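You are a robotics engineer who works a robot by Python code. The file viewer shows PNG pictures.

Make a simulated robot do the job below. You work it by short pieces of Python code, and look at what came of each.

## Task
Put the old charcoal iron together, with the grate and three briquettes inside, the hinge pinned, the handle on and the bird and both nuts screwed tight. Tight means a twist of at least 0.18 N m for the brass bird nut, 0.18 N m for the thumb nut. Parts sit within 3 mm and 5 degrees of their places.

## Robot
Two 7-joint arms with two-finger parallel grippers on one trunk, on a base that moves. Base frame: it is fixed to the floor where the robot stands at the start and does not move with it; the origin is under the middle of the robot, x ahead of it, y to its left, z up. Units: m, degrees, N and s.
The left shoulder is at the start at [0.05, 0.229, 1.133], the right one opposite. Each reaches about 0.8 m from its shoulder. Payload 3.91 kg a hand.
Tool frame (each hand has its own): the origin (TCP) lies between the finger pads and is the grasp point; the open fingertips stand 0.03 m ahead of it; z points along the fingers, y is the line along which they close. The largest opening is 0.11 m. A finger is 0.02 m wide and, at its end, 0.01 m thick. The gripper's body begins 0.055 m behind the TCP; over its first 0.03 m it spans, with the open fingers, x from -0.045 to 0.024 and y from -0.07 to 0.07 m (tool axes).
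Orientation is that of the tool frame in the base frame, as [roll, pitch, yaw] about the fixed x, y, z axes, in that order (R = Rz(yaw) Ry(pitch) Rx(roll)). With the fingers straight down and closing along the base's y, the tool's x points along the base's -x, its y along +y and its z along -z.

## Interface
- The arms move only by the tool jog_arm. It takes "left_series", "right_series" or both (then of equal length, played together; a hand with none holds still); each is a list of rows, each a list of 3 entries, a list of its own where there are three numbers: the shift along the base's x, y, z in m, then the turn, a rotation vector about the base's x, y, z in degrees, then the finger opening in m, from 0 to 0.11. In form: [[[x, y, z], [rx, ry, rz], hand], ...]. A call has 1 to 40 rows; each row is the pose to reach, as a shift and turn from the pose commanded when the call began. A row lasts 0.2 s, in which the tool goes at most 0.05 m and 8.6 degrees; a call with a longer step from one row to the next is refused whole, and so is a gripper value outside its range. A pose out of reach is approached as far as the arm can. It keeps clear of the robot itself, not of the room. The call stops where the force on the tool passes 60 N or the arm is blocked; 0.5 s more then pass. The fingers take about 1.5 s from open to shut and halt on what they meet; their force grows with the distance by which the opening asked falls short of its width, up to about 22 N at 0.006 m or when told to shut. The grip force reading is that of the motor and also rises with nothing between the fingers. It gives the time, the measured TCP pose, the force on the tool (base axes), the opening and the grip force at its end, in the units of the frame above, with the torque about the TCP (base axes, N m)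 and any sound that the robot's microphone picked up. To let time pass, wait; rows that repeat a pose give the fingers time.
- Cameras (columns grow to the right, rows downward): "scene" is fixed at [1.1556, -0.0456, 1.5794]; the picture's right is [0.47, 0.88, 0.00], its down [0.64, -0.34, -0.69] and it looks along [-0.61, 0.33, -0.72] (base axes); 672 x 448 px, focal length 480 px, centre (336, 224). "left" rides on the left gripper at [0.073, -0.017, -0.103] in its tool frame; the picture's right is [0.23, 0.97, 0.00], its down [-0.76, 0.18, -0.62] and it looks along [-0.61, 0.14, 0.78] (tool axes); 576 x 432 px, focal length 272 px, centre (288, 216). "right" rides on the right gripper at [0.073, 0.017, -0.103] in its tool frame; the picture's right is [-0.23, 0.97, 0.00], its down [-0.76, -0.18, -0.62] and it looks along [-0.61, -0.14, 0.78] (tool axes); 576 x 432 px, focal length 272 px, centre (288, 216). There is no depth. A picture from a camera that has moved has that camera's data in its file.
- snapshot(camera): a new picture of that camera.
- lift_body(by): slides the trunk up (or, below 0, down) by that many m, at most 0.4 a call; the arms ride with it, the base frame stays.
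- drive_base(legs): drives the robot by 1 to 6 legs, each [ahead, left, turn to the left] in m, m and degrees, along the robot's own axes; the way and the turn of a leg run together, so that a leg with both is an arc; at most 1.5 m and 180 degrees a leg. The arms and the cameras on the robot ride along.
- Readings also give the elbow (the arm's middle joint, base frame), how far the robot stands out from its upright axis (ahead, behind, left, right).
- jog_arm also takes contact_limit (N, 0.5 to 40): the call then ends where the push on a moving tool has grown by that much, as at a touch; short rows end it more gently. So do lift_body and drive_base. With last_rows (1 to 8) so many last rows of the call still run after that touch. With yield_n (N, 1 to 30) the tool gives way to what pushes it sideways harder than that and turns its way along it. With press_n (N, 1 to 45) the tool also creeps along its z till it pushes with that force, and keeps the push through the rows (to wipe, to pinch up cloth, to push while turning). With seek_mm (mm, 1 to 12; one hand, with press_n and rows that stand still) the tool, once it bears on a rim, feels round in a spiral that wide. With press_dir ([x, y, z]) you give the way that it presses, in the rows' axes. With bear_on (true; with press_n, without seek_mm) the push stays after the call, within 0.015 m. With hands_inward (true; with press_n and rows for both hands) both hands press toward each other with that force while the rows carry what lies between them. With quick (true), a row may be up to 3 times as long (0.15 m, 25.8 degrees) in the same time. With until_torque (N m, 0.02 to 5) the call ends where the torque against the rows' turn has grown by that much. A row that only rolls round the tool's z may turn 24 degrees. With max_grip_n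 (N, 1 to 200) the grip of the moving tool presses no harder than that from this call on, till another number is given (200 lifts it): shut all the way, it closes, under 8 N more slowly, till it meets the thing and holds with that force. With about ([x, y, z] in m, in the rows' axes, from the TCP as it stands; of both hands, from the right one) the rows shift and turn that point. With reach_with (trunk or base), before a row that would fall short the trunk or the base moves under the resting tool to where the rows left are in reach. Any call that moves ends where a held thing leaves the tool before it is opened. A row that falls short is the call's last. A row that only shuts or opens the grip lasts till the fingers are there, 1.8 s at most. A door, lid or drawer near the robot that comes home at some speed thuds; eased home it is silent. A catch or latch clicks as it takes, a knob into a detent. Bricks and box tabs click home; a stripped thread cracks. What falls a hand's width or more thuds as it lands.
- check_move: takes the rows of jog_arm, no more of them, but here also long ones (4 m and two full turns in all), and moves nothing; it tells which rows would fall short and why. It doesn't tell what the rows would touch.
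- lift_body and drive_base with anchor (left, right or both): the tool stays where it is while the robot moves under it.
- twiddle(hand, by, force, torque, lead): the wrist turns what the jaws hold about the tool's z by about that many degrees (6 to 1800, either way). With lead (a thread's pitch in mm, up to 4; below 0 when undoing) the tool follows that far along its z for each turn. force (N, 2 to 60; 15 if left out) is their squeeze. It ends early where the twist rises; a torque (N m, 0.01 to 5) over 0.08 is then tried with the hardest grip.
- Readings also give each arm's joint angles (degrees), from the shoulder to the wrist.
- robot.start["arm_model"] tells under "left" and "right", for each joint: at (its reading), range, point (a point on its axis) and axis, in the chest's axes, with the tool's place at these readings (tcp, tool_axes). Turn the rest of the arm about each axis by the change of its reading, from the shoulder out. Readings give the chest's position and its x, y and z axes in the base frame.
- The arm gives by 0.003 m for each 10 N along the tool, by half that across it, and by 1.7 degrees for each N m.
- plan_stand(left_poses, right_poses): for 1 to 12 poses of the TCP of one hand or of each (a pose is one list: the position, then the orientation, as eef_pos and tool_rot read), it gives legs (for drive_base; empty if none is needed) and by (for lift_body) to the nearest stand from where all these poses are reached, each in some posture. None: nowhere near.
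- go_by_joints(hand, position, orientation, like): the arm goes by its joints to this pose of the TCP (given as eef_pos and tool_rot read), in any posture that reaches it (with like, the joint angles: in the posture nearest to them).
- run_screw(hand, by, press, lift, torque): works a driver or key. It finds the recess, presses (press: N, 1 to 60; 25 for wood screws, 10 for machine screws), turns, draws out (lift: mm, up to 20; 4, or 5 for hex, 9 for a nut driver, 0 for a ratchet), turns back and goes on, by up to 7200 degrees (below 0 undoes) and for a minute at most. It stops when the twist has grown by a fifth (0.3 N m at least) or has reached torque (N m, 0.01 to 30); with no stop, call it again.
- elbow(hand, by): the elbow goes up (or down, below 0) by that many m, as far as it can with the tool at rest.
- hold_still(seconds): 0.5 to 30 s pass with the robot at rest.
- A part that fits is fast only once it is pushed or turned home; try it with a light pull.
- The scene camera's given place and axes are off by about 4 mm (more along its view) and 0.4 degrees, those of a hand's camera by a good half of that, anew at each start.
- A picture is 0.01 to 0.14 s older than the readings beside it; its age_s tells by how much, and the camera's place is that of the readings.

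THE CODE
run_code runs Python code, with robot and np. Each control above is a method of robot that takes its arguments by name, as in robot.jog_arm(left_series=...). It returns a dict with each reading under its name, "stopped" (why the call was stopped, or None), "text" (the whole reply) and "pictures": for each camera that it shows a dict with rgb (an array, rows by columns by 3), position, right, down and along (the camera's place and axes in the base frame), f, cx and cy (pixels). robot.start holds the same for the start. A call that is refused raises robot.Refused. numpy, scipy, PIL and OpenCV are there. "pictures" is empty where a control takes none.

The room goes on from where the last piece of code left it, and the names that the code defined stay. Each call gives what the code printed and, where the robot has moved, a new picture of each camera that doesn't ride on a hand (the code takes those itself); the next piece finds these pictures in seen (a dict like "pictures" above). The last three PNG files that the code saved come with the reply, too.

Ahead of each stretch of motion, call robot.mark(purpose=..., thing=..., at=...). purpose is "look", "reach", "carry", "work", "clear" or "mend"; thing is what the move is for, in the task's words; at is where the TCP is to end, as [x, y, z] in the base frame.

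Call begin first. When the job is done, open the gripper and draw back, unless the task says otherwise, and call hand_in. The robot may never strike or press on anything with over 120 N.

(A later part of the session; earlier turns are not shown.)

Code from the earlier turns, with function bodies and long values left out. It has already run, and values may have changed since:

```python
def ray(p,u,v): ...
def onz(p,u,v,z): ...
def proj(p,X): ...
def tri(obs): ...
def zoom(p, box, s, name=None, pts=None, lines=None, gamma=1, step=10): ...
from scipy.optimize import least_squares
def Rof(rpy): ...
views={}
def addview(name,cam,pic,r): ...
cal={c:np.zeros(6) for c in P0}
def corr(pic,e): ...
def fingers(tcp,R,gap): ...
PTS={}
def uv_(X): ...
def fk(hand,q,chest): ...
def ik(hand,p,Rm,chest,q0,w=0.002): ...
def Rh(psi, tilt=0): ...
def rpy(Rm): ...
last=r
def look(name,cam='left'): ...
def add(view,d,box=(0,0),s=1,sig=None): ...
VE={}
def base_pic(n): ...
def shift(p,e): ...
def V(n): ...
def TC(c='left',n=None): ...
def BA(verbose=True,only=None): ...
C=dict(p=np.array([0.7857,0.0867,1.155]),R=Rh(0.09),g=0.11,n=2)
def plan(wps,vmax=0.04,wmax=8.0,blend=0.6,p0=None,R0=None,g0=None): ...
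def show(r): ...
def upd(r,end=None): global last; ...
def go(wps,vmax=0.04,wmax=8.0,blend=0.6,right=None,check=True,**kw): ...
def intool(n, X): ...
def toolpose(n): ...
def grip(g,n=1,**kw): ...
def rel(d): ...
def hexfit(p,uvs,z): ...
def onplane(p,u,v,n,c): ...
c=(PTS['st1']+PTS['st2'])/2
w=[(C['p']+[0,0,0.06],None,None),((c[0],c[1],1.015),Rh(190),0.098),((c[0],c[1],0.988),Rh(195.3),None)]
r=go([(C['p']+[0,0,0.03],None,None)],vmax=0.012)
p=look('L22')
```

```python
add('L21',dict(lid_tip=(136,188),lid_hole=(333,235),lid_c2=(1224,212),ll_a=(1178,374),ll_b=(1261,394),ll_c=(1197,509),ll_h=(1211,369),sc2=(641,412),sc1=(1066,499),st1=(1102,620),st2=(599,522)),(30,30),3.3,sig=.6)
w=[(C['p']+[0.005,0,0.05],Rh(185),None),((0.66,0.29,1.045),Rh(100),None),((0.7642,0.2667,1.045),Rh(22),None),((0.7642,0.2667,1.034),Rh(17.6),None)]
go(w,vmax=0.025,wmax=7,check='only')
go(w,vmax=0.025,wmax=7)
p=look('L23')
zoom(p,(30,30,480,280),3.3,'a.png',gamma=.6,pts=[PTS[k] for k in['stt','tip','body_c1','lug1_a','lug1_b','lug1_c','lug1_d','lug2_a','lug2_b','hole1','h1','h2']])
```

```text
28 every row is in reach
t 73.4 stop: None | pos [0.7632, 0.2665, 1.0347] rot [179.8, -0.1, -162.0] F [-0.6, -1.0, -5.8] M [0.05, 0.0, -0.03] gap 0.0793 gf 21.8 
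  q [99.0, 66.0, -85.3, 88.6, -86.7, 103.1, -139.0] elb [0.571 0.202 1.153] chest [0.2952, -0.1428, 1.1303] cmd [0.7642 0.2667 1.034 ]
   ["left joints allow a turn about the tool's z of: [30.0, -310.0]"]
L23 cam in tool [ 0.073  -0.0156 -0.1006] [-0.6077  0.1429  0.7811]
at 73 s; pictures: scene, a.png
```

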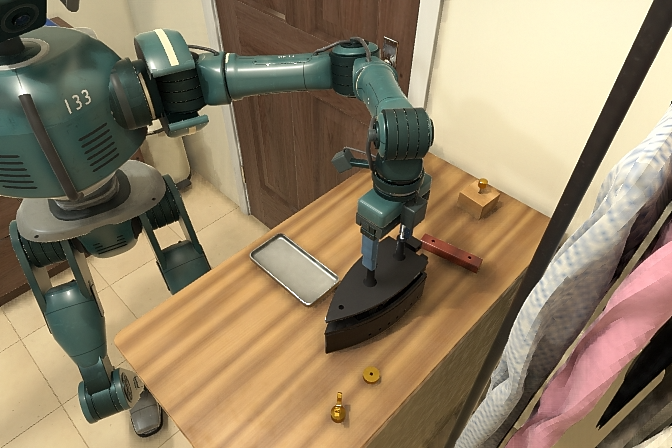

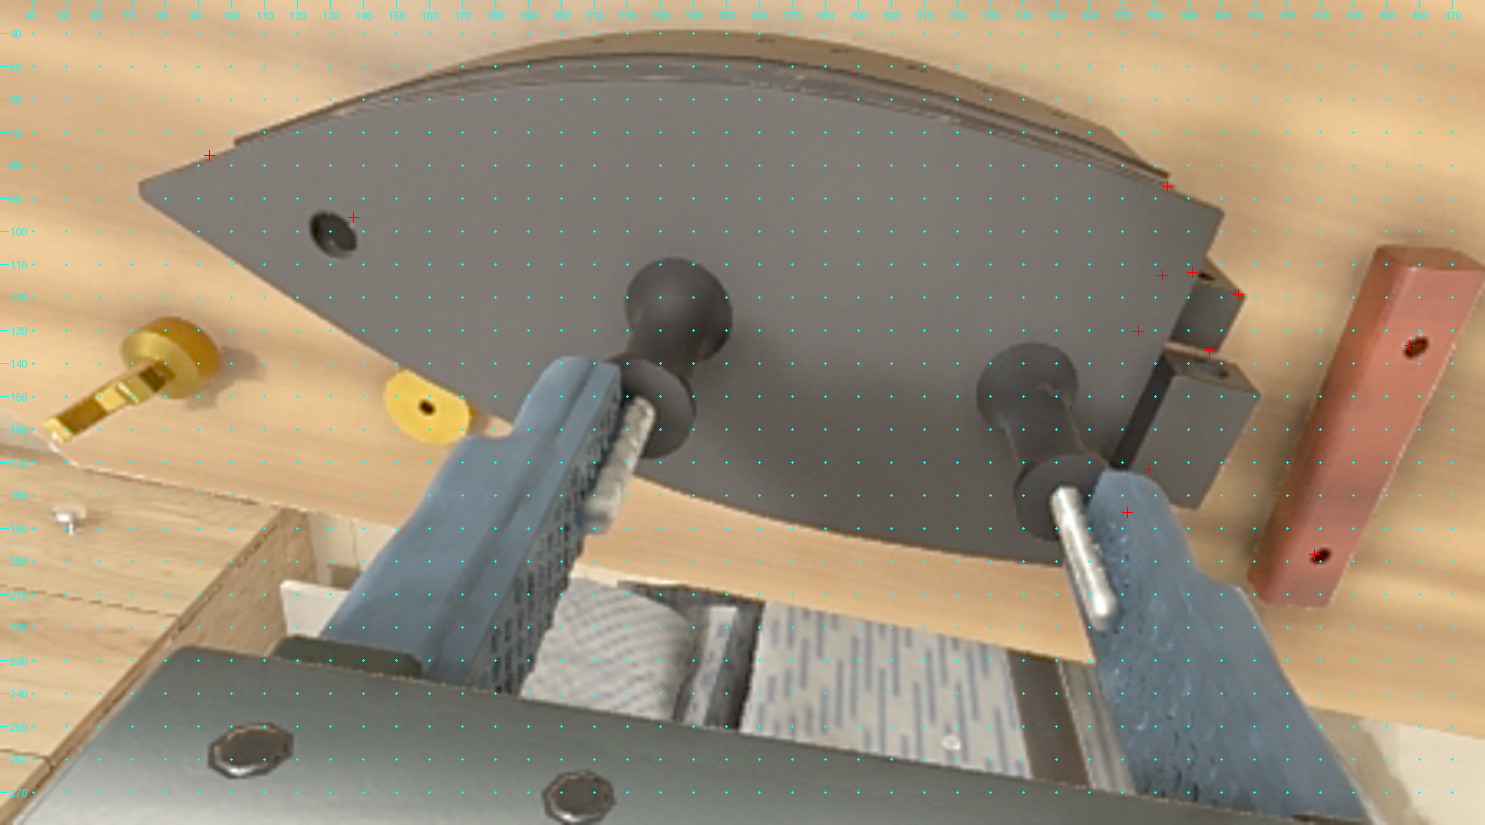

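```python
add('L23',dict(lug1_a=(1247,296),lug1_b=(1219,350),body_c1=(1176,187),h1=(1416,347),h2=(1321,555),nut2=(427,408)),(30,30),3.3,sig=.5)
BA(only='L23')
print(toolpose('L23')[0].round(4),rpy(toolpose('L23')[1]).round(2))
for k in['lid_hole','lid_tip','lid_c2','ll_a','ll_b','ll_c','ll_d','ll_h']:print(k,intool('L21',PTS[k]).round(4))
for k in['stt','stb','tip','body_c1','lug1_b','lug1_c','lug2_a','lug2_d','hole1','hole2']:print(k,intool('L23',PTS[k]).round(4))
```

```text
h1 [0.7022 0.4226 0.8807] {'scene': (0.1, -0.0), 'left': (-0.0, -0.2), 'right': (-0.1, -0.0), 'L1': (0.1, -0.1), 'L5': (-0.4, 0.2), 'L6': (0.1, 0.3), 'L23': (0.1, -0.2)}
h2 [0.7684 0.4582 0.8807] {'scene': (-0.0, 0.1), 'left': (0.1, -0.1), 'right': (0.0, 0.1), 'L1': (0.1, 0.1), 'L4': (-0.1, -0.4), 'L5': (-0.3, 0.0), 'L6': (0.4, 0.0), 'L23': (-0.1, 0.2)}
body_c1 [0.7053 0.3129 0.9246] {'scene': (-0.0, -0.1), 'left': (-0.4, 0.5), 'L1': (0.4, 0.0), 'L4': (0.4, 0.1), 'L5': (-0.2, -0.0), 'L6': (-0.5, -0.2), 'L23': (-0.0, -0.0)}
lug1_a [0.7132 0.3356 0.9399] {'scene': (-0.2, 0.1), 'left': (0.6, 0.2), 'L1': (-0.2, -0.6), 'L4': (0.2, 0.0), 'L5': (0.2, 0.5), 'L6': (-0.2, 0.1), 'L23': (-0.1, -0.1)}
lug1_b [0.7255 0.3389 0.9407] {'scene': (-0.1, -0.1), 'left': (0.3, -0.3), 'L1': (-0.3, -0.1), 'L4': (-0.1, 0.1), 'L5': (-0.0, 0.1), 'L6': (0.6, -0.3), 'L23': (-0.3, 0.4)}
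nut2 [0.8771 0.1763 0.8723] {'L1': (0.2, 0.0), 'R1': (-0.1, 0.2), 'scene': (-0.1, 0.0), 'L4': (-0.2, 0.2), 'L5': (0.2, 0.2), 'L23': (0.0, -0.6)}

 scene [2.6 2.  5.5] [-0.07  0.35 -0.19]
 left [-0.8 -0.4 -0.4] [-0.06 -0.17  0.02]
 right [-2.1 -2.1 -1.4] [ 0.21 -0.11  0.01][0.00944833 0.02990556 0.00080289] 74.81791708468354
left [-0.6  0.1  0.1] [-0.01  0.01  0.02]
right [ 0.  -0.4  0. ] [-0.03  0.   -0.02]
L1 [-0.2  0.6  0.5] [0.03 0.   0.04]
R1 [-0.4  0.9  0.3] [0.04 0.01 0.02]
L2 [0.3 0.2 0.7] [ 0.01  0.   -0.  ]
L3 [-0.3 -0.4 -0.8] [-0.01  0.   -0.01]
L4 [ 0.3  0.4 -0. ] [ 0.    0.   -0.02]
L5 [-0.2 -0.3  0.4] [-0.03 -0.01 -0.02]
L6 [0.8 0.9 0.1] [ 0.03 -0.01  0.03]
L7 [-0.3 -0.6 -0.2] [-0.01  0.01 -0.  ]
L18 [-0.1  0.  -0.1] [ 0.  0. -0.]
L20 [ 0.  -0.2  0.2] [ 0.01  0.   -0.01]
L21 [-0.  -0.1 -0.2] [-0.01  0.01  0.01]
L23 [ 0.6 -1.1 -0.4] [-0.02  0.   -0.03]
[0.7637 0.2662 1.0332] [ 1.7978e+02 -2.0000e-02 -1.6185e+02]
lid_hole [ 0.0008 -0.1047  0.0789]
lid_tip [ 0.0009 -0.1405  0.0799]
lid_c2 [0.0432 0.0621 0.0799]
ll_a [0.0151 0.0632 0.068 ]
ll_b [0.0146 0.081  0.0685]
ll_c [-0.0137  0.0808  0.068 ]
ll_d [-0.0135  0.0625  0.0681]
ll_h [0.0151 0.0719 0.075 ]
stt [ 0.0003 -0.1051  0.0919]
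stb [ 0.0003 -0.1054  0.1061]
tip [ 0.0006 -0.1412  0.1081]
body_c1 [0.0409 0.0622 0.1089]
lug1_b [0.0136 0.0806 0.0928]
lug1_c [0.0138 0.0631 0.0932]
lug2_a [-0.0185  0.0811  0.0942]
lug2_d [-0.0178  0.063   0.0939]
hole1 [0.0268 0.0724 0.1007]
hole2 [-0.0172  0.0712  0.0999]
at 73 s; pictures: none, as the robot has not moved
```

```python
go([(rel([-0.0017,-0.0002,0.006]),Rh(17.0),None)],vmax=0.004)
p=look('L24')
zoom(p,(340,70,480,220),7,'a.png',gamma=.6,pts=[PTS[k] for k in['stt','tip','body_c1','lug1_a','lug1_b','lug1_c','lug1_d','lug2_a','lug2_b','hole1','h1','h2']])
zoom(p,(30,60,190,180),7,'b.png',gamma=.6,pts=[PTS[k] for k in['stt','tip','nut2']])
```

```text
t 74.4 stop: None | pos [0.765, 0.2664, 1.0282] rot [179.6, -0.1, -162.5] F [0.7, -0.3, -5.7] M [0.07, 0.0, 0.01] gap 0.0793 gf 22.1 
  q [98.3, 65.9, -85.5, 88.4, -87.1, 102.4, -139.6] elb [0.575 0.203 1.157] chest [0.2953, -0.1428, 1.1303] cmd [0.7659 0.267  1.028 ]
   ["left joints allow a turn about the tool's z of: [30.0, -310.0]"]
L24 cam in tool [ 0.0725 -0.0162 -0.1015] [-0.6062  0.1411  0.7826]
at 74 s; pictures: scene, a.png, b.png
```

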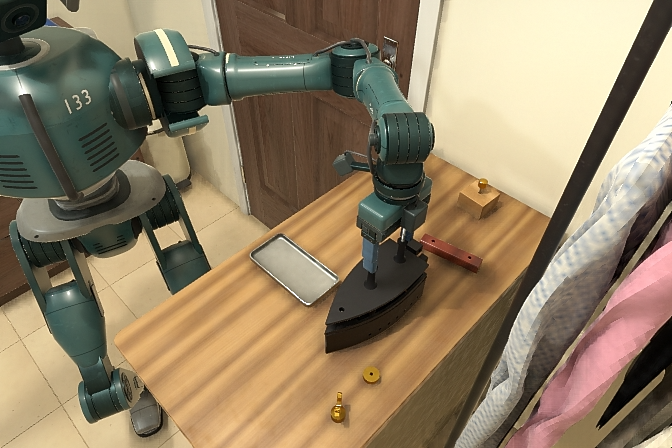

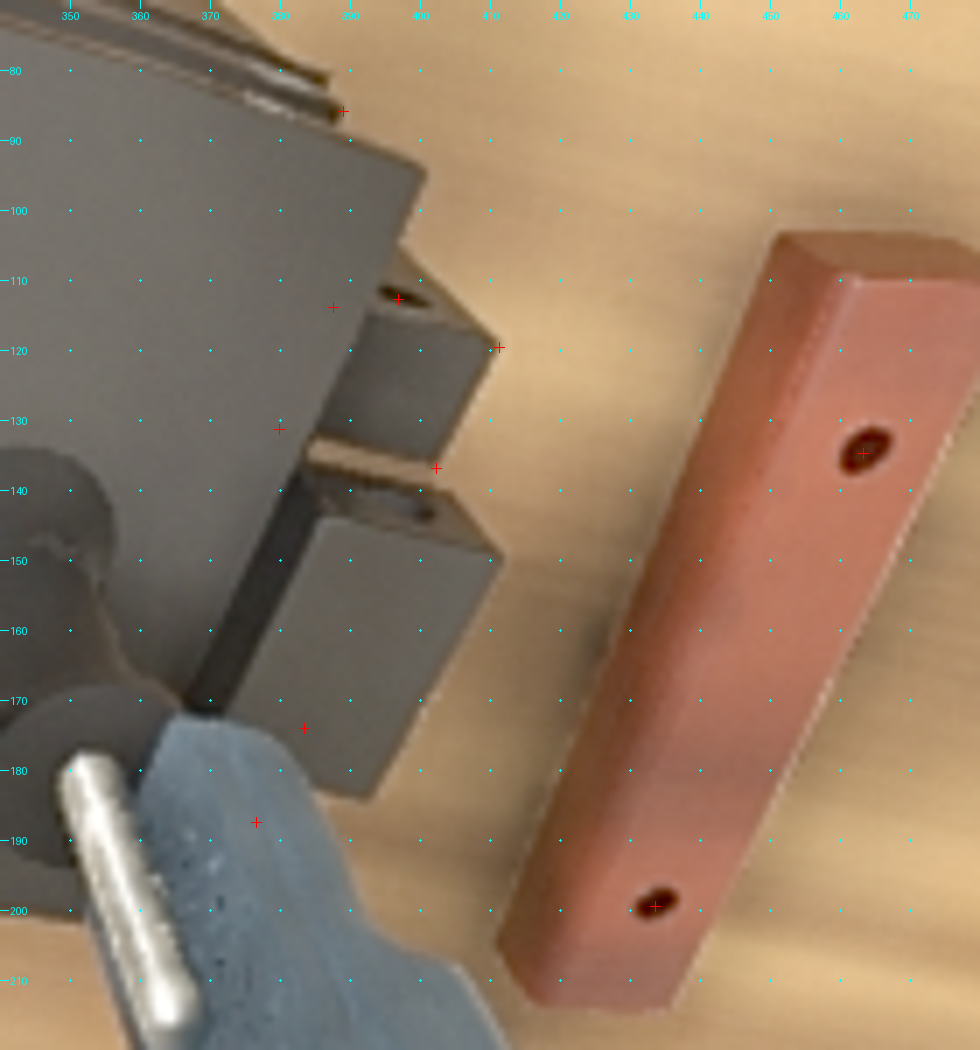

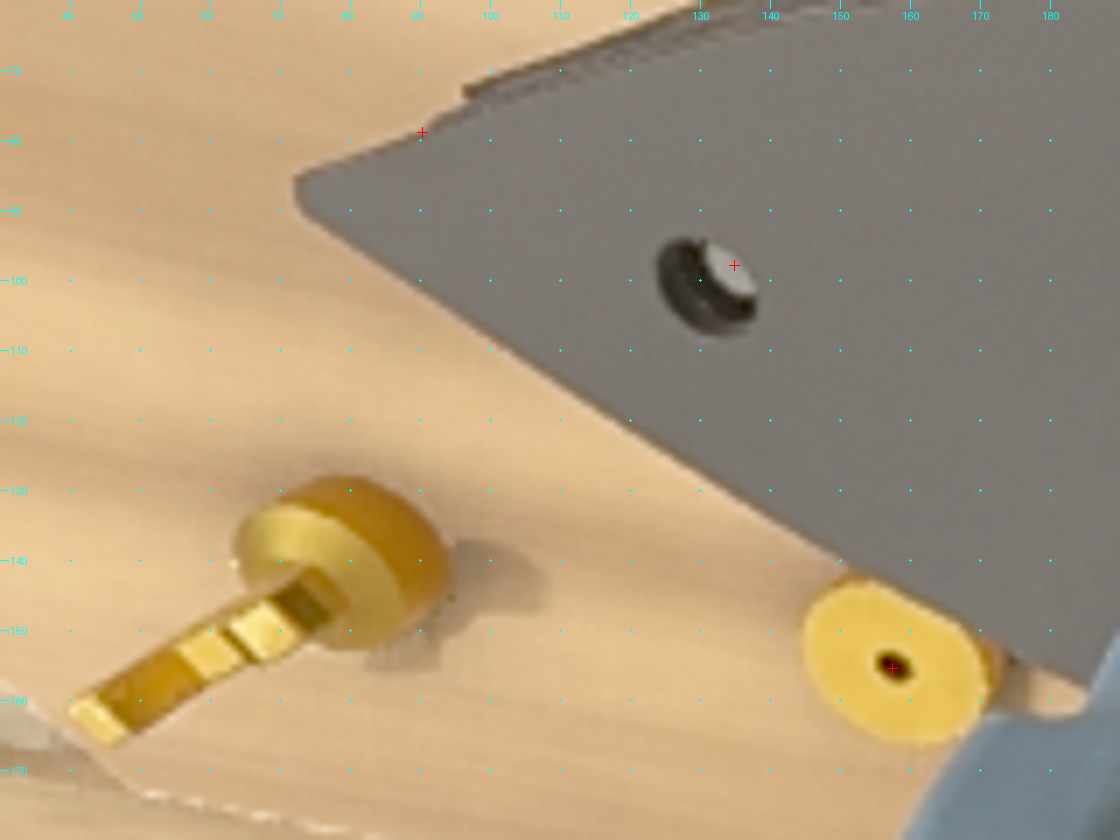

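```python
def locate(n,d,box=(0,0),s=1):
    b=corr(base_pic(n),cal[views[n]['cam']])
    def f(e):
        q=shift(b,e);return np.concatenate([e/([.001]*3+[.001]*3)]+[(proj(q,PTS[k])-(box[0]+x/s,box[1]+y/s))/.4 for k,(x,y) in d.items()])
    o=least_squares(f,np.zeros(6),x_scale=.001);VE[n]=o.x;print('locate',(o.x[:3]*1000).round(1),(o.fun[6:]*.4).round(1),toolpose(n)[0].round(4),rpy(toolpose(n)[1]).round(2))
dd={k:(340+x/7,70+y/7) for k,(x,y) in dict(lug1_a=(501,345),lug1_b=(436,463),hole1=(404,297),h1=(865,450),h2=(657,903)).items()};dd['nut2']=(30+893/7,60+666/7)
locate('L24',dd)
for k in['stt','stb','lug1_b','lug1_c','lug2_a','lug2_d','hole1','hole2']:print(k,intool('L24',PTS[k]).round(4))
e=intool('L24',PTS['stt'])-intool('L21',PTS['lid_hole']);print(e)
p1=rel([np.clip(e[0],-.001,.001)*.6,np.clip(e[1],-.001,.001)*.6,0.001])
r=go([(p1,None,None),(p1+[0,0,-0.024],None,None)],vmax=0.003,contact_limit=7)
p=look('L25')
zoom(p,(30,30,480,280),3.3,'a.png',gamma=.6)
```

```text
locate [0.3 0.  0.1] [ 0.1 -0.2  0.4  0.3 -0.6 -0.1 -0.   0.1  0.   0.1  0.1 -0. ] [0.7654 0.2668 1.0275] [ 1.7971e+02 -1.1000e-01 -1.6229e+02]
stt [ 0.0012 -0.1052  0.0861]
stb [ 0.0012 -0.1055  0.1004]
lug1_b [0.0159 0.0804 0.0873]
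lug1_c [0.016  0.0629 0.0876]
lug2_a [-0.0162  0.0811  0.0886]
lug2_d [-0.0157  0.063   0.0883]
hole1 [0.029  0.072  0.0952]
hole2 [-0.015   0.0712  0.0943]
[ 0.00035156 -0.00050661  0.0071311 ]
t 75.9 stop: stopped in row 5 (left hand): the force on the tool changed by as much as was asked; the commanded pose now lies on the row's line, as far along as the tool got | pos [0.765, 0.2666, 1.0231] rot [179.7, -0.1, -162.5] F [-0.5, 1.1, -5.6] M [0.03, 0.03, 0.0] gap 0.0793 gf 21.9 
  q [97.7, 65.9, -85.5, 88.4, -87.2, 101.9, -139.6] elb [0.572 0.201 1.153] chest [0.2951, -0.1429, 1.1302] cmd [0.765  0.2666 1.0231]
   ["left joints allow a turn about the tool's z of: [30.0, -310.0]", "stopped in row 5 (left hand): the force on the tool changed by as much as was asked; the commanded pose now lies on the row's line, as far along as the tool got"]
L25 cam in tool [ 0.0729 -0.0162 -0.1037] [-0.6073  0.1432  0.7815]
at 76 s; pictures: scene, a.png
```

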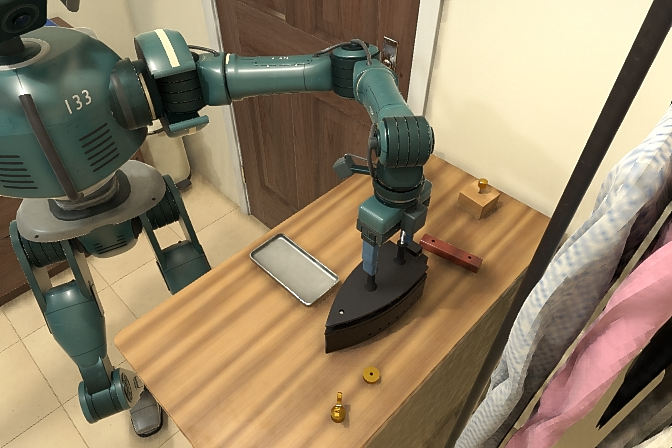

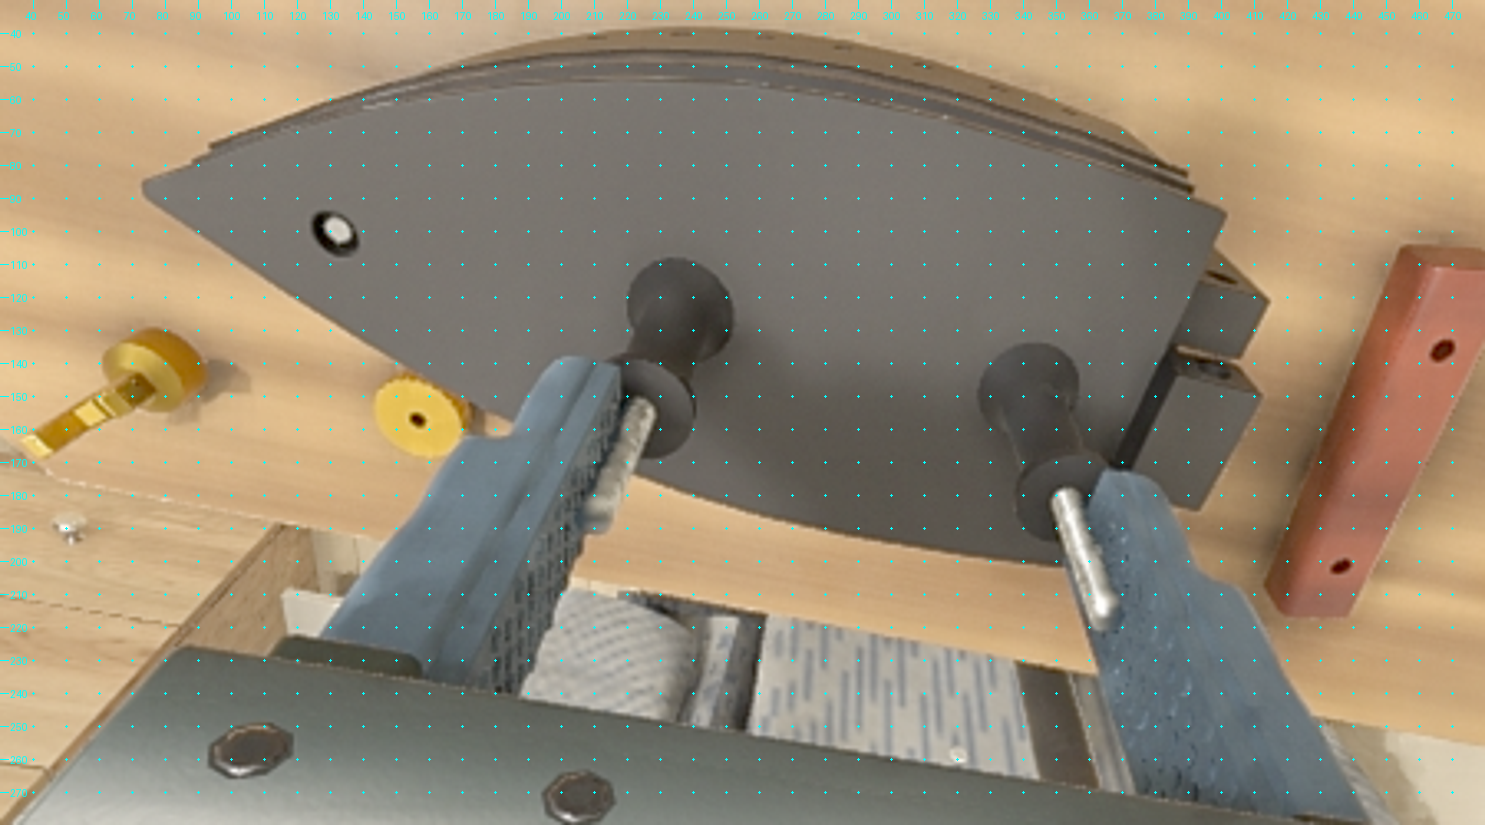

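```python
locate('L25',dict(lug1_a=(1271,300),lug1_b=(1239,358),hole1=(1222,277),h1=(1443,350),h2=(1341,566),nut2=(417,420)),(30,30),3.3)
for k in['stt','stb','body_c1','lug1_b','lug1_c','lug1_d','lug2_a','lug2_d','lug2_c','hole1','hole2']:print(k,intool('L25',PTS[k]).round(4))
for k,(x,y) in dict(lid_hole=(335,233),lid_c2=(1228,213),ll_a=(1182,375),ll_b=(1264,395),ll_c=(1200,510)).items():print(k,onz(TC(),30+x/3.3,30+y/3.3,intool('L21',PTS[k])[2]).round(4))
zoom(V('L25'),(350,70,450,200),9,'a.png',gamma=.6,pts=[PTS[k] for k in['stt','tip','body_c1','lug1_a','lug1_b','lug1_c','lug1_d','lug2_a','lug2_b','hole1','h1','h2']])
zoom(V('L25'),(110,80,155,120),20,'b.png',gamma=.6,pts=[PTS[k] for k in['stt','tip','nut2']])
```

```text
locate [ 0.9 -0.6 -0.9] [-0.   0.1  0.3  0.2 -0.1  0.1 -0.3 -0.1 -0.  -0.2 -0.1 -0.3] [0.7658 0.2665 1.0226] [ 1.7971e+02 -6.0000e-02 -1.6231e+02]
stt [ 0.0016 -0.1048  0.0812]
stb [ 0.0016 -0.1051  0.0954]
body_c1 [0.0435 0.0621 0.0984]
lug1_b [0.0164 0.0808 0.0823]
lug1_c [0.0164 0.0633 0.0827]
lug1_d [0.0291 0.0632 0.0829]
lug2_a [-0.0157  0.0815  0.0837]
lug2_d [-0.0152  0.0634  0.0834]
lug2_c [-0.0277  0.0629  0.0823]
hole1 [0.0295 0.0725 0.0902]
hole2 [-0.0146  0.0717  0.0894]
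lid_hole [ 0.0013 -0.1044  0.0789]
lid_c2 [0.0433 0.063  0.0799]
ll_a [0.015  0.0635 0.068 ]
ll_b [0.0146 0.082  0.0685]
ll_c [-0.0134  0.0816  0.068 ]
at 76 s; pictures: a.png, b.png
```

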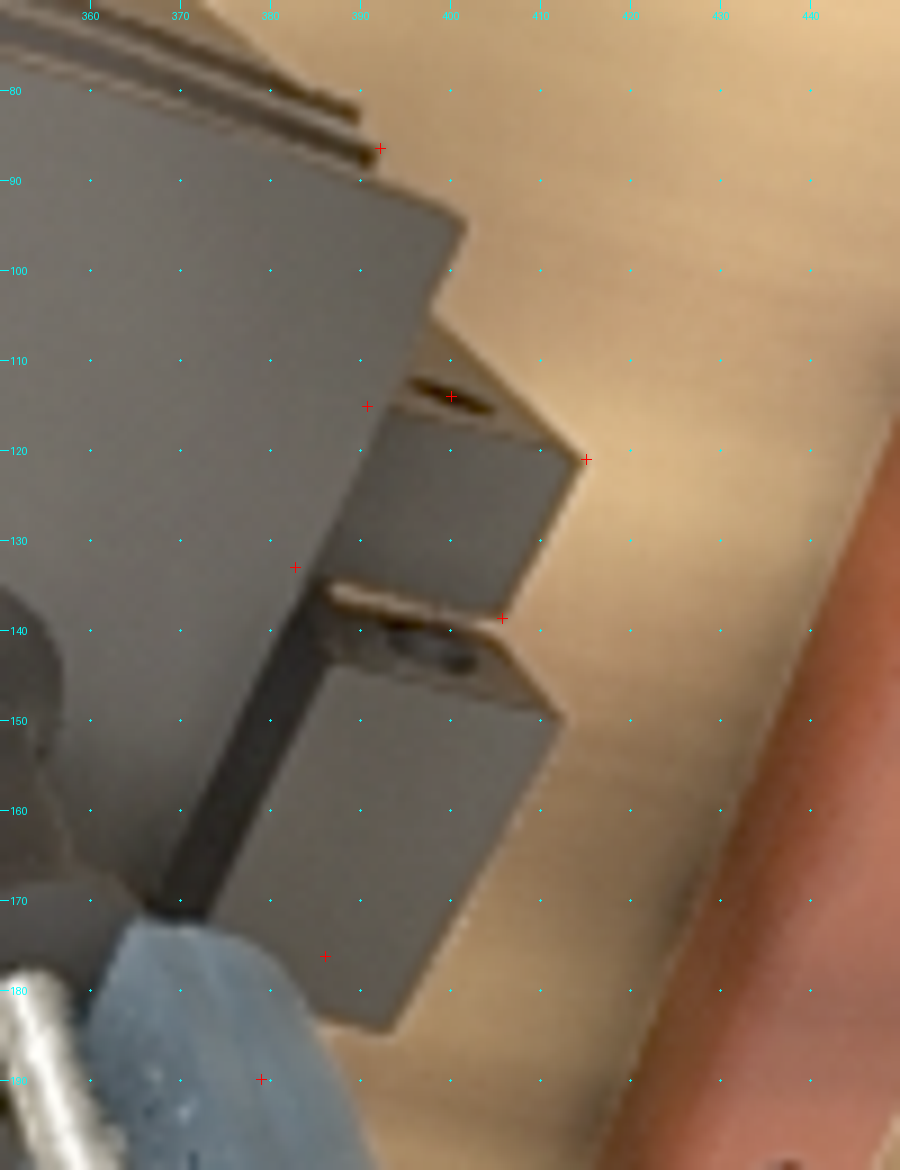

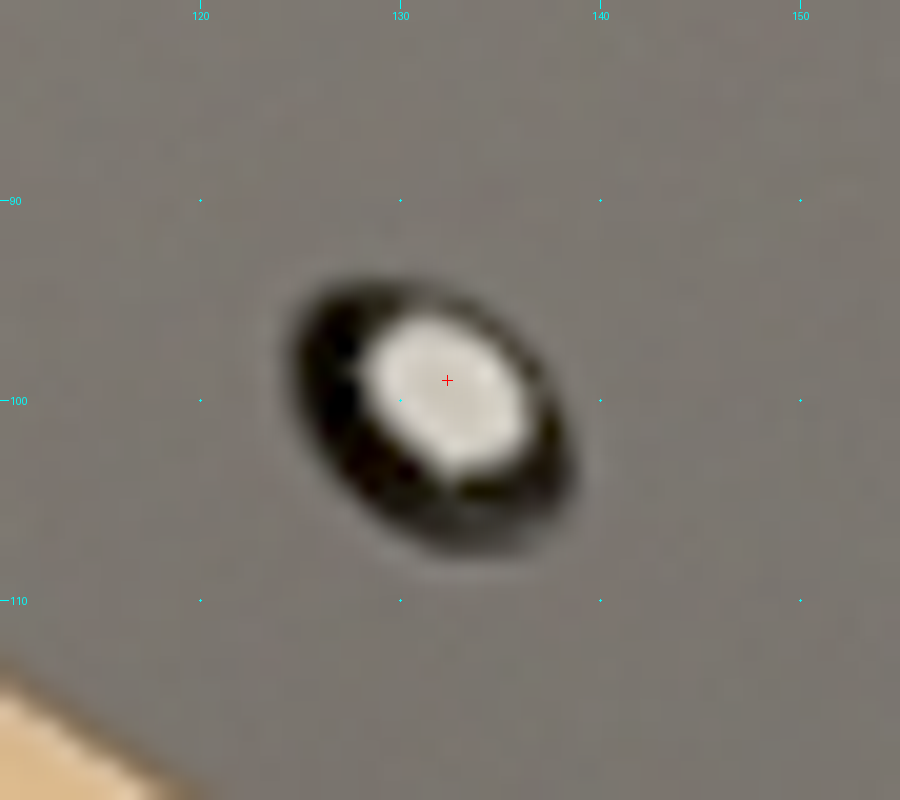

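```python
p1=rel([0.0,-0.0008,0.0])
rows=[[(p1-C['p']).tolist(),[0,0,0],0.0]]*2+[[(p1-C['p']+[0,0,-z]).tolist(),[0,0,0],0.0] for z in np.arange(0.002,0.0221,0.0025)]
r=upd(robot.jog_arm(left_series=rows,contact_limit=8),(p1+[0,0,-0.022],C['R'],0.0))
p=look('L26')
zoom(p,(30,30,480,280),3.3,'a.png',gamma=.6)
```

```text
t 78.7 stop: stopped in row 11 (left hand): the force on the tool changed by as much as was asked; the commanded pose now lies on the row's line, as far along as the tool got | pos [0.7651, 0.2658, 1.0077] rot [180.0, 0.2, -162.6] F [0.2, -0.4, -1.9] M [0.03, 0.15, 0.0] gap 0.0793 gf 22.3 
  q [95.9, 66.6, -85.7, 89.5, -87.7, 99.6, -139.3] elb [0.571 0.202 1.147] chest [0.295, -0.143, 1.1303] cmd [0.7651 0.2658 1.0077]
   ["left joints allow a turn about the tool's z of: [30.0, -310.0]", "stopped in row 11 (left hand): the force on the tool changed by as much as was asked; the commanded pose now lies on the row's line, as far along as the tool got"]
L26 cam in tool [ 0.0726 -0.0168 -0.1038] [-0.6047  0.1411  0.7838]
at 79 s; pictures: scene, a.png
```

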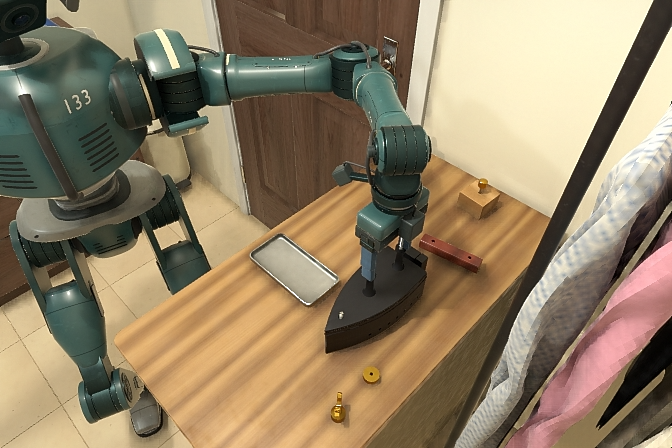

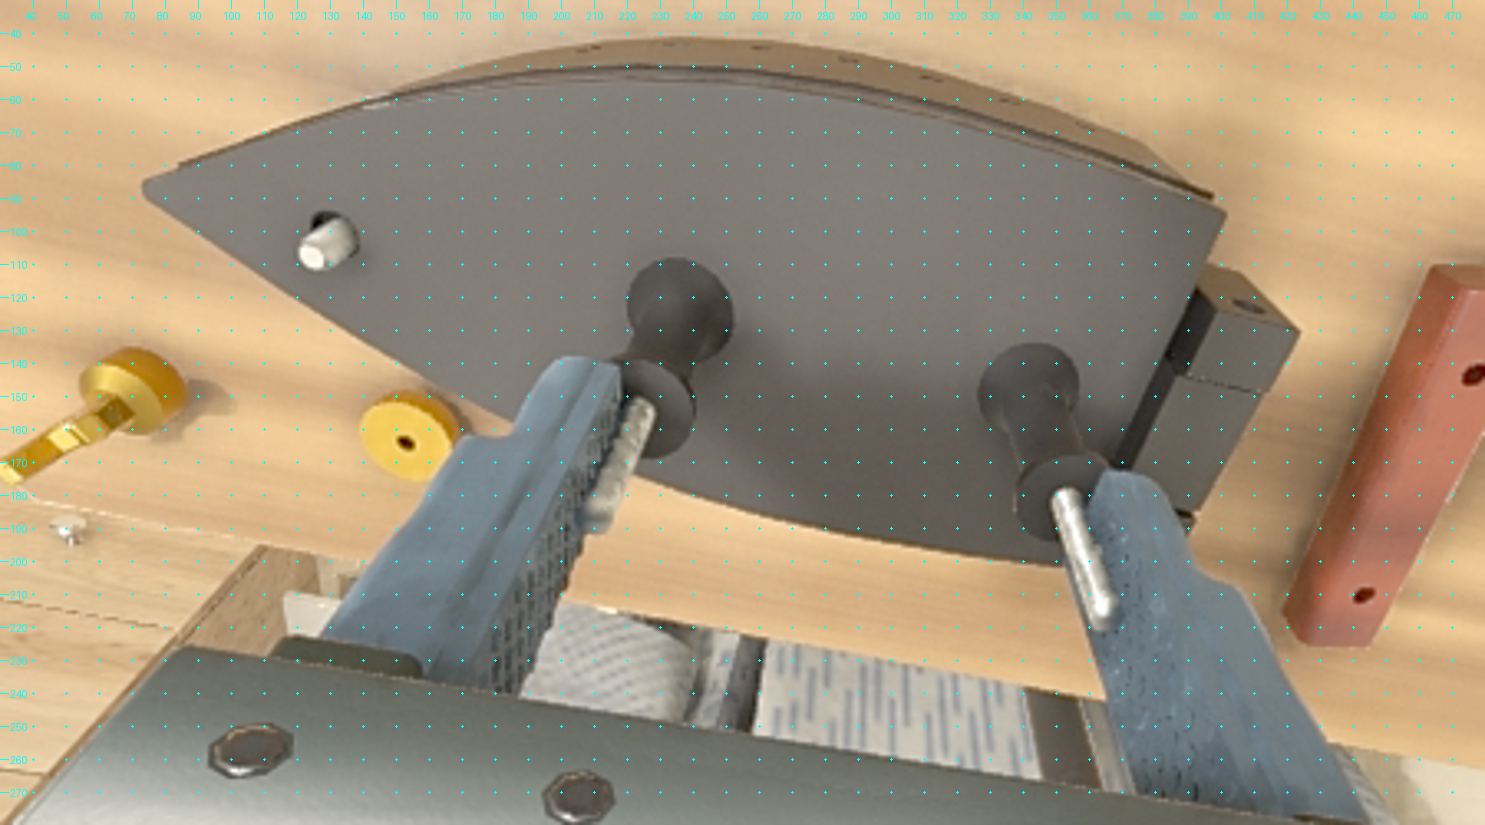

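```python
HU=np.radians(17.6);U=np.array([np.cos(HU),np.sin(HU),0]);Vv=np.array([-np.sin(HU),np.cos(HU),0]);Z=np.array([0,0,1.])
def Rins(th=15,rho=42):
    th,rho=np.radians([th,rho]);e=np.cos(rho)*Z+np.sin(rho)*Vv
    z=np.cos(th)*U-np.sin(th)*e;x=np.sin(th)*U+np.cos(th)*e
    return np.stack([x,np.cross(z,x),z],1)
ch=np.array(last['chest position'])
for back in(0.10,0.031):
  for q0 in([60,110,-110,125,-170,50,0],[90,110,-120,125,-120,60,-60],[30,80,-80,125,100,-50,0]):
    q,e=ik('left',PTS['hole1']-back*U,Rins(),ch,np.array(q0,float));print(back,q.round(),round(e,1),uv_(fk('left',q,ch)[2][3]),uv_(fk('left',q,ch)[2][5]))
print(PTS['pin'])
zoom(V('scene'),(450,165,510,225),15,'a.png',gamma=.9,step=5)
zoom(V('left'),(435,195,495,255),15,'b.png',gamma=1.3,step=5)
```

```text
0.1 [  78.  119. -125.  137.  -62.  -39.   -5.] 0.0 [0.312 0.287 1.148] [0.497 0.131 0.969]
0.1 [ 103.  131. -137.  137.  -50.  -22.  -27.] 0.0 [0.248 0.266 1.073] [0.497 0.131 0.969]
0.1 [ 25. 112. -87. 137. -63. -59.  10.] 0.0 [0.405 0.273 1.218] [0.497 0.131 0.969]
0.031 [  69.  106. -111.  128.  -51.  -40.   -4.] 0.0 [0.382 0.289 1.148] [0.566 0.131 0.969]
0.031 [ 106.  115. -137.  128.  -42.  -28.  -24.] 0.0 [0.334 0.286 1.083] [0.566 0.131 0.969]
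0.031 [ 34. 105. -82. 128. -53. -47.   4.] 0.0 [0.415 0.28  1.183] [0.566 0.131 0.969]
[0.65026055 0.578147   0.92979451]
at 79 s; pictures: a.png, b.png
```

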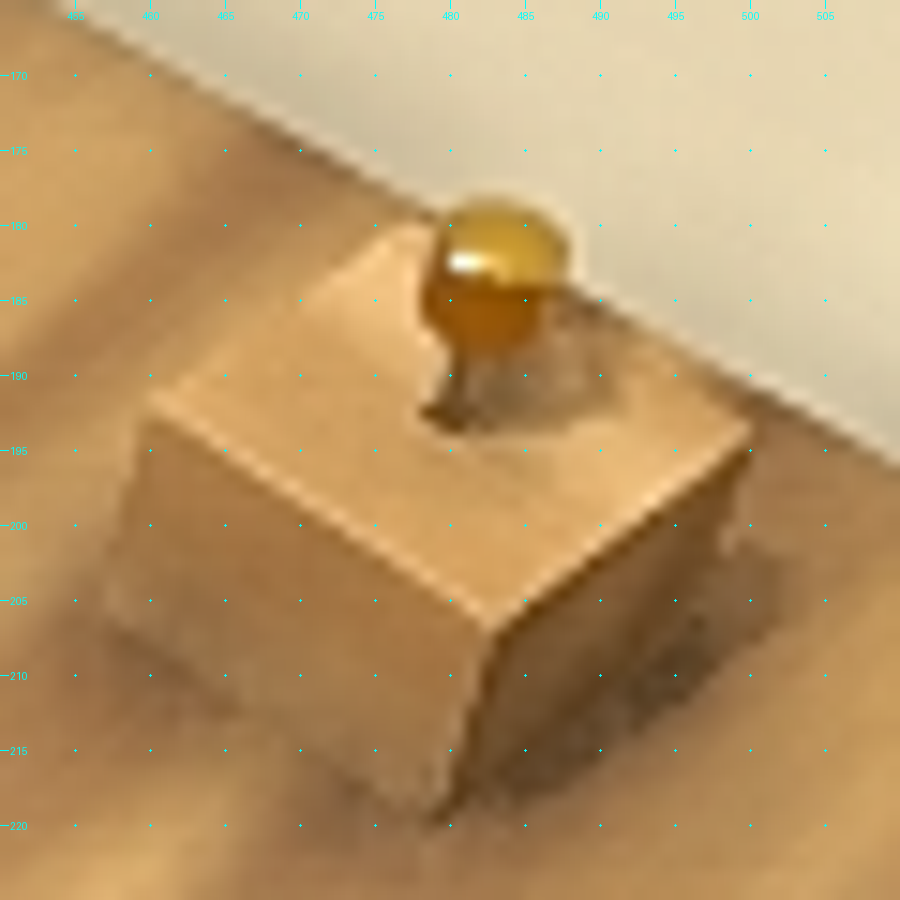

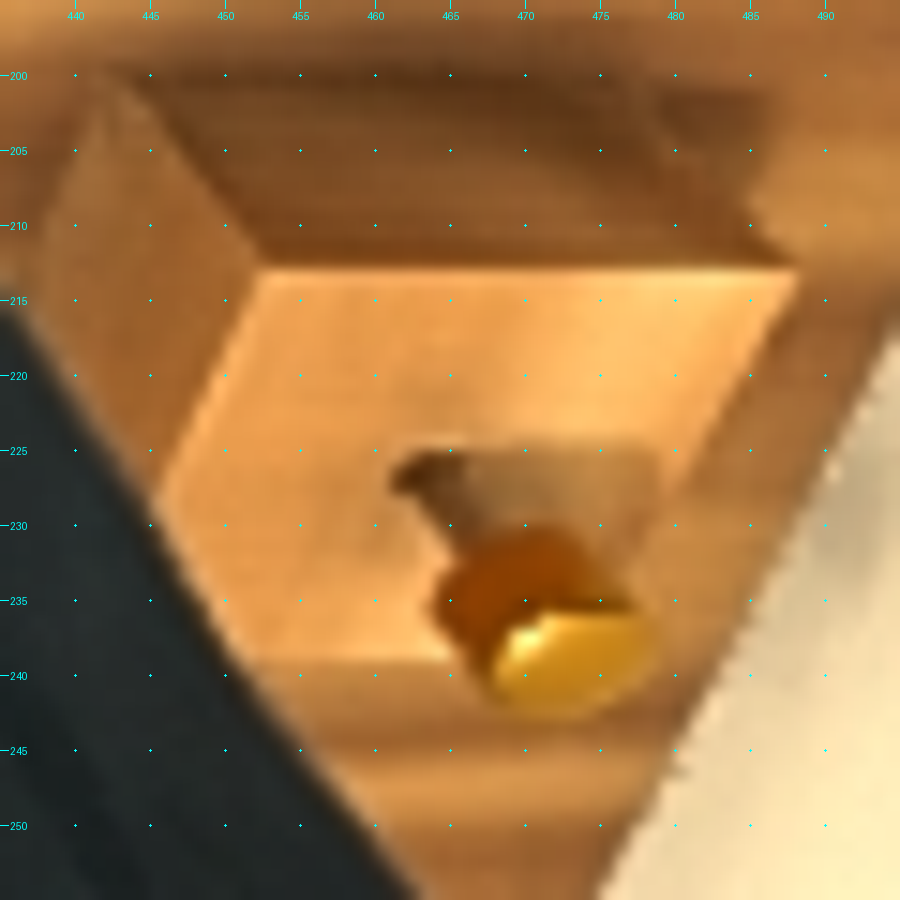

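```python
add('scene',dict(pin=(483.3,181.1)));add('left',dict(pin=(473.2,239.2)))
robot.mark(purpose="clear",thing="lid",at=[0.765,0.266,1.06])
grip(0.091)
Rp=Rh(107.5,15);c=PTS['pin']
tp=c+[0,0,0.03]-Rp@np.array([0,0,0.018])
robot.mark(purpose="reach",thing="hinge pin",at=(tp-[0,0,.03]).tolist())
w=[(C['p']+[0,0,0.055],None,None),((0.70,0.45,1.04),Rh(75,10),0.05),(tp,Rp,0.036)]
go(w,vmax=0.035,check='only')
go(w,vmax=0.035)
p=look('L27')
zoom(p,(200,70,380,230),7,'a.png',gamma=1,pts=[c,PTS['blk']])
s=robot.snapshot(camera='scene')['pictures']['scene'];q=dict(V('scene'));q['rgb']=s['rgb']
zoom(q,(310,220,450,365),7,'b.png',gamma=.6,pts=[PTS[k] for k in['stt','tipbot','lug1_a','lug2_b']])
```

```text
t 79.2 stop: None | pos [0.7655, 0.2657, 1.0079] rot [179.7, -0.3, -162.5] F [0.4, -0.7, 0.0] M [-0.01, 0.0, 0.02] gap 0.0916 gf 0.1 
  q [95.9, 66.2, -85.8, 89.1, -87.8, 100.1, -139.4] elb [0.57  0.201 1.149] chest [0.295, -0.1431, 1.1304] cmd [0.7653 0.2658 1.0078]
   ["left joints allow a turn about the tool's z of: [30.0, -310.0]", 'left_mean force: [0.01, -0.2, -0.79]']
15 every row is in reach
t 82.7 stop: None | pos [0.6508, 0.5744, 0.9766] rot [179.8, 14.5, -72.6] F [0.7, -0.2, -0.1] M [0.03, 0.03, 0.0] gap 0.0371 gf 0.1 
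  q [90.4, 83.5, -84.2, 60.5, -107.5, 93.9, -97.2] elb [0.499 0.257 1.134] chest [0.2949, -0.1431, 1.1304] cmd [0.6514 0.5739 0.977 ]
   ["left joints allow a turn about the tool's z of: [70.0, -270.0]"]
L27 cam in tool [ 0.0729 -0.016  -0.1036] [-0.608   0.1392  0.7816]
at 83 s; pictures: scene, a.png, b.png
```

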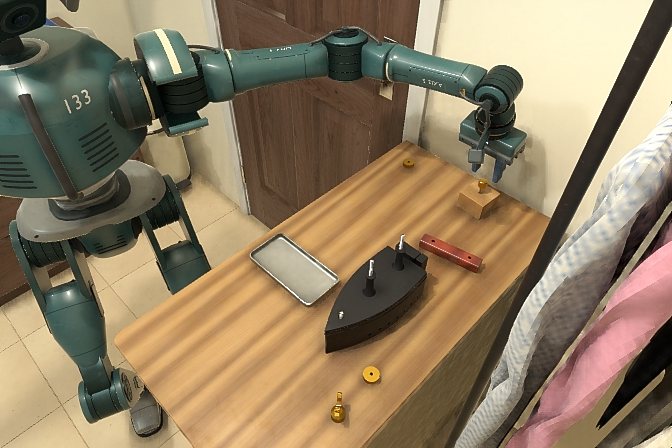

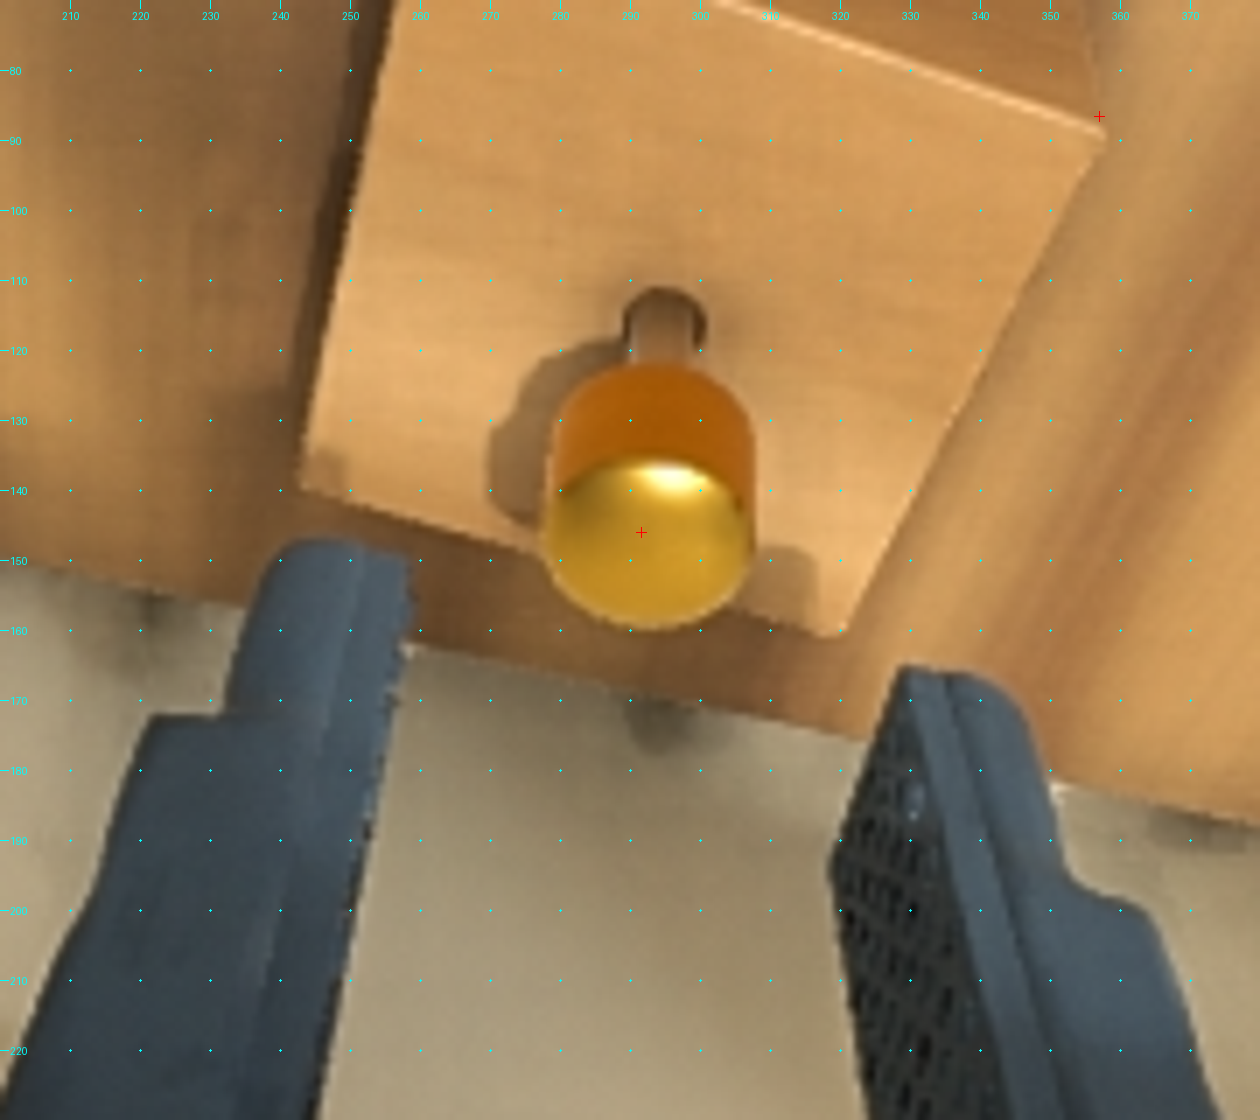

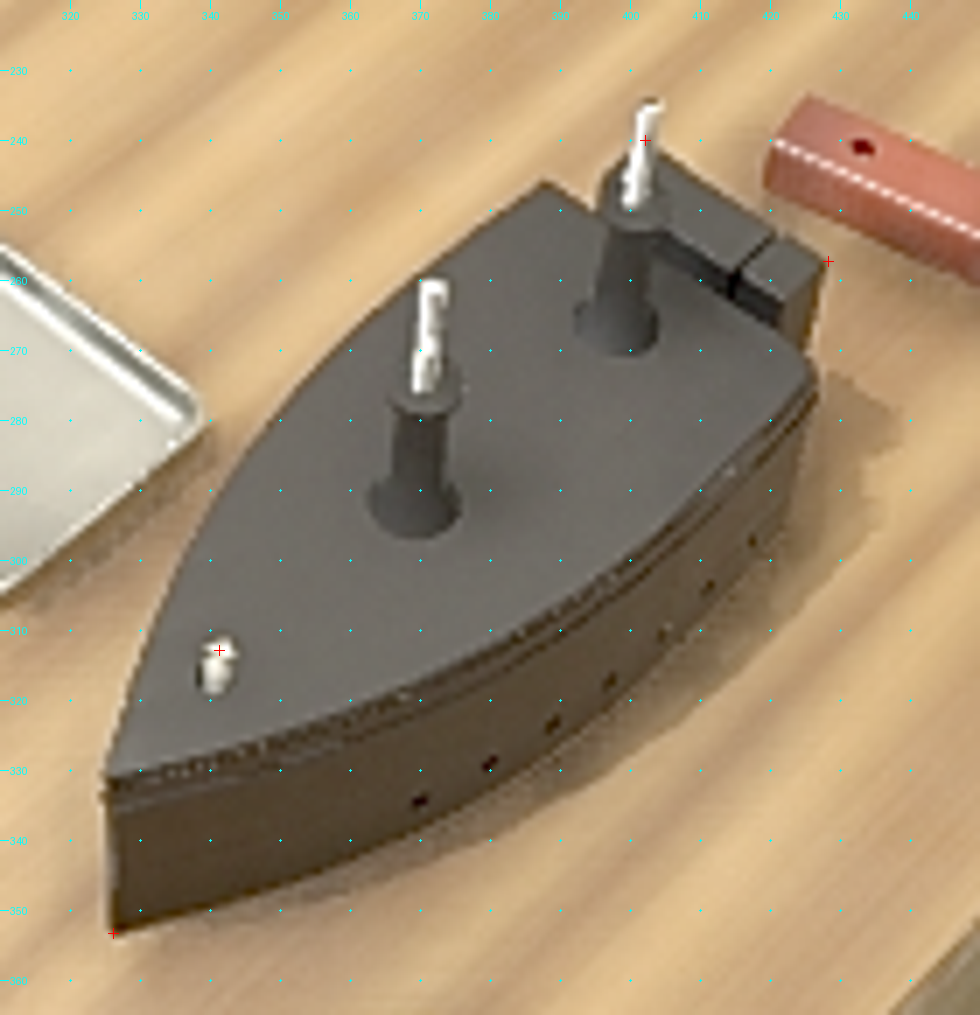

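```python
add('L27',dict(pin=(648,545),blk=(1106,133),pinh=(665,322)),(200,70),7)
add('scene',dict(pinh=(480,192.4)));add('left',dict(pinh=(463.5,226.7)))
BA(only='L27')
p=V('L27');c=PTS['pin']
def circ(c,r,n=Z,k=24):
    a=np.cross(n,[0.3,0.5,0.1]);a/=np.linalg.norm(a);b=np.cross(n,a)
    return [np.array(c)+r*(np.cos(t)*a+np.sin(t)*b) for t in np.linspace(0,2*np.pi,k+1)]
print(intool('L27',c),intool('L27',PTS['pinh']))
zoom(p,(250,90,340,180),11,'a.png',lines=[circ(c,.009),circ(c-[0,0,.014],.009),circ(PTS['pinh'],.004),circ(PTS['pinh'],.003)])
```

```text
pin [0.6498 0.5782 0.9306] {'scene': (0.2, -0.1), 'left': (-0.1, -0.1), 'L27': (0.0, 0.0)}
blk [0.6274 0.5428 0.8983] {'scene': (-0.0, -0.3), 'left': (0.5, -0.0), 'L27': (-0.0, -0.2)}
pinh [0.65   0.5777 0.8991] {'L27': (-0.0, 0.2), 'scene': (-0.1, 0.1), 'left': (-0.3, -0.0)}

 scene [2.4 2.2 5.3] [-0.05  0.36 -0.23]
 left [-0.8 -0.4 -0.5] [-0.05 -0.16 -0.  ]
 right [-2.1 -2.1 -1.5] [ 0.21 -0.1   0.  ][0.0094475  0.02986013 0.00082111] 76.54732658253349
left [-0.6  0.1  0.1] [-0.01  0.01  0.01]
right [-0.  -0.4  0. ] [-0.03  0.   -0.02]
L1 [-0.2  0.6  0.6] [ 0.04 -0.    0.04]
R1 [-0.4  0.9  0.3] [0.04 0.01 0.02]
L2 [0.3 0.2 0.7] [ 0.01  0.   -0.  ]
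L3 [-0.3 -0.4 -0.9] [-0.01  0.   -0.01]
L4 [0.3 0.5 0. ] [ 0.    0.   -0.02]
L5 [-0.2 -0.3  0.4] [-0.02 -0.01 -0.02]
L6 [0.8 1.  0.1] [ 0.03 -0.01  0.03]
L7 [-0.3 -0.5 -0.2] [-0.01  0.01 -0.  ]
L18 [-0.2  0.1 -0.1] [ 0.  0. -0.]
L20 [-0.1 -0.2  0.2] [ 0.01  0.   -0.01]
L21 [-0.1 -0.1 -0.2] [-0.01  0.02  0.01]
L23 [ 0.6 -1.  -0.4] [-0.02  0.   -0.03]
L27 [ 0.4 -0.1 -0.1] [-0.   -0.01  0.  ]
[ 0.00767105 -0.00022919  0.04581124] [ 0.01609188 -0.00031501  0.07611791]
at 83 s; pictures: a.png
```

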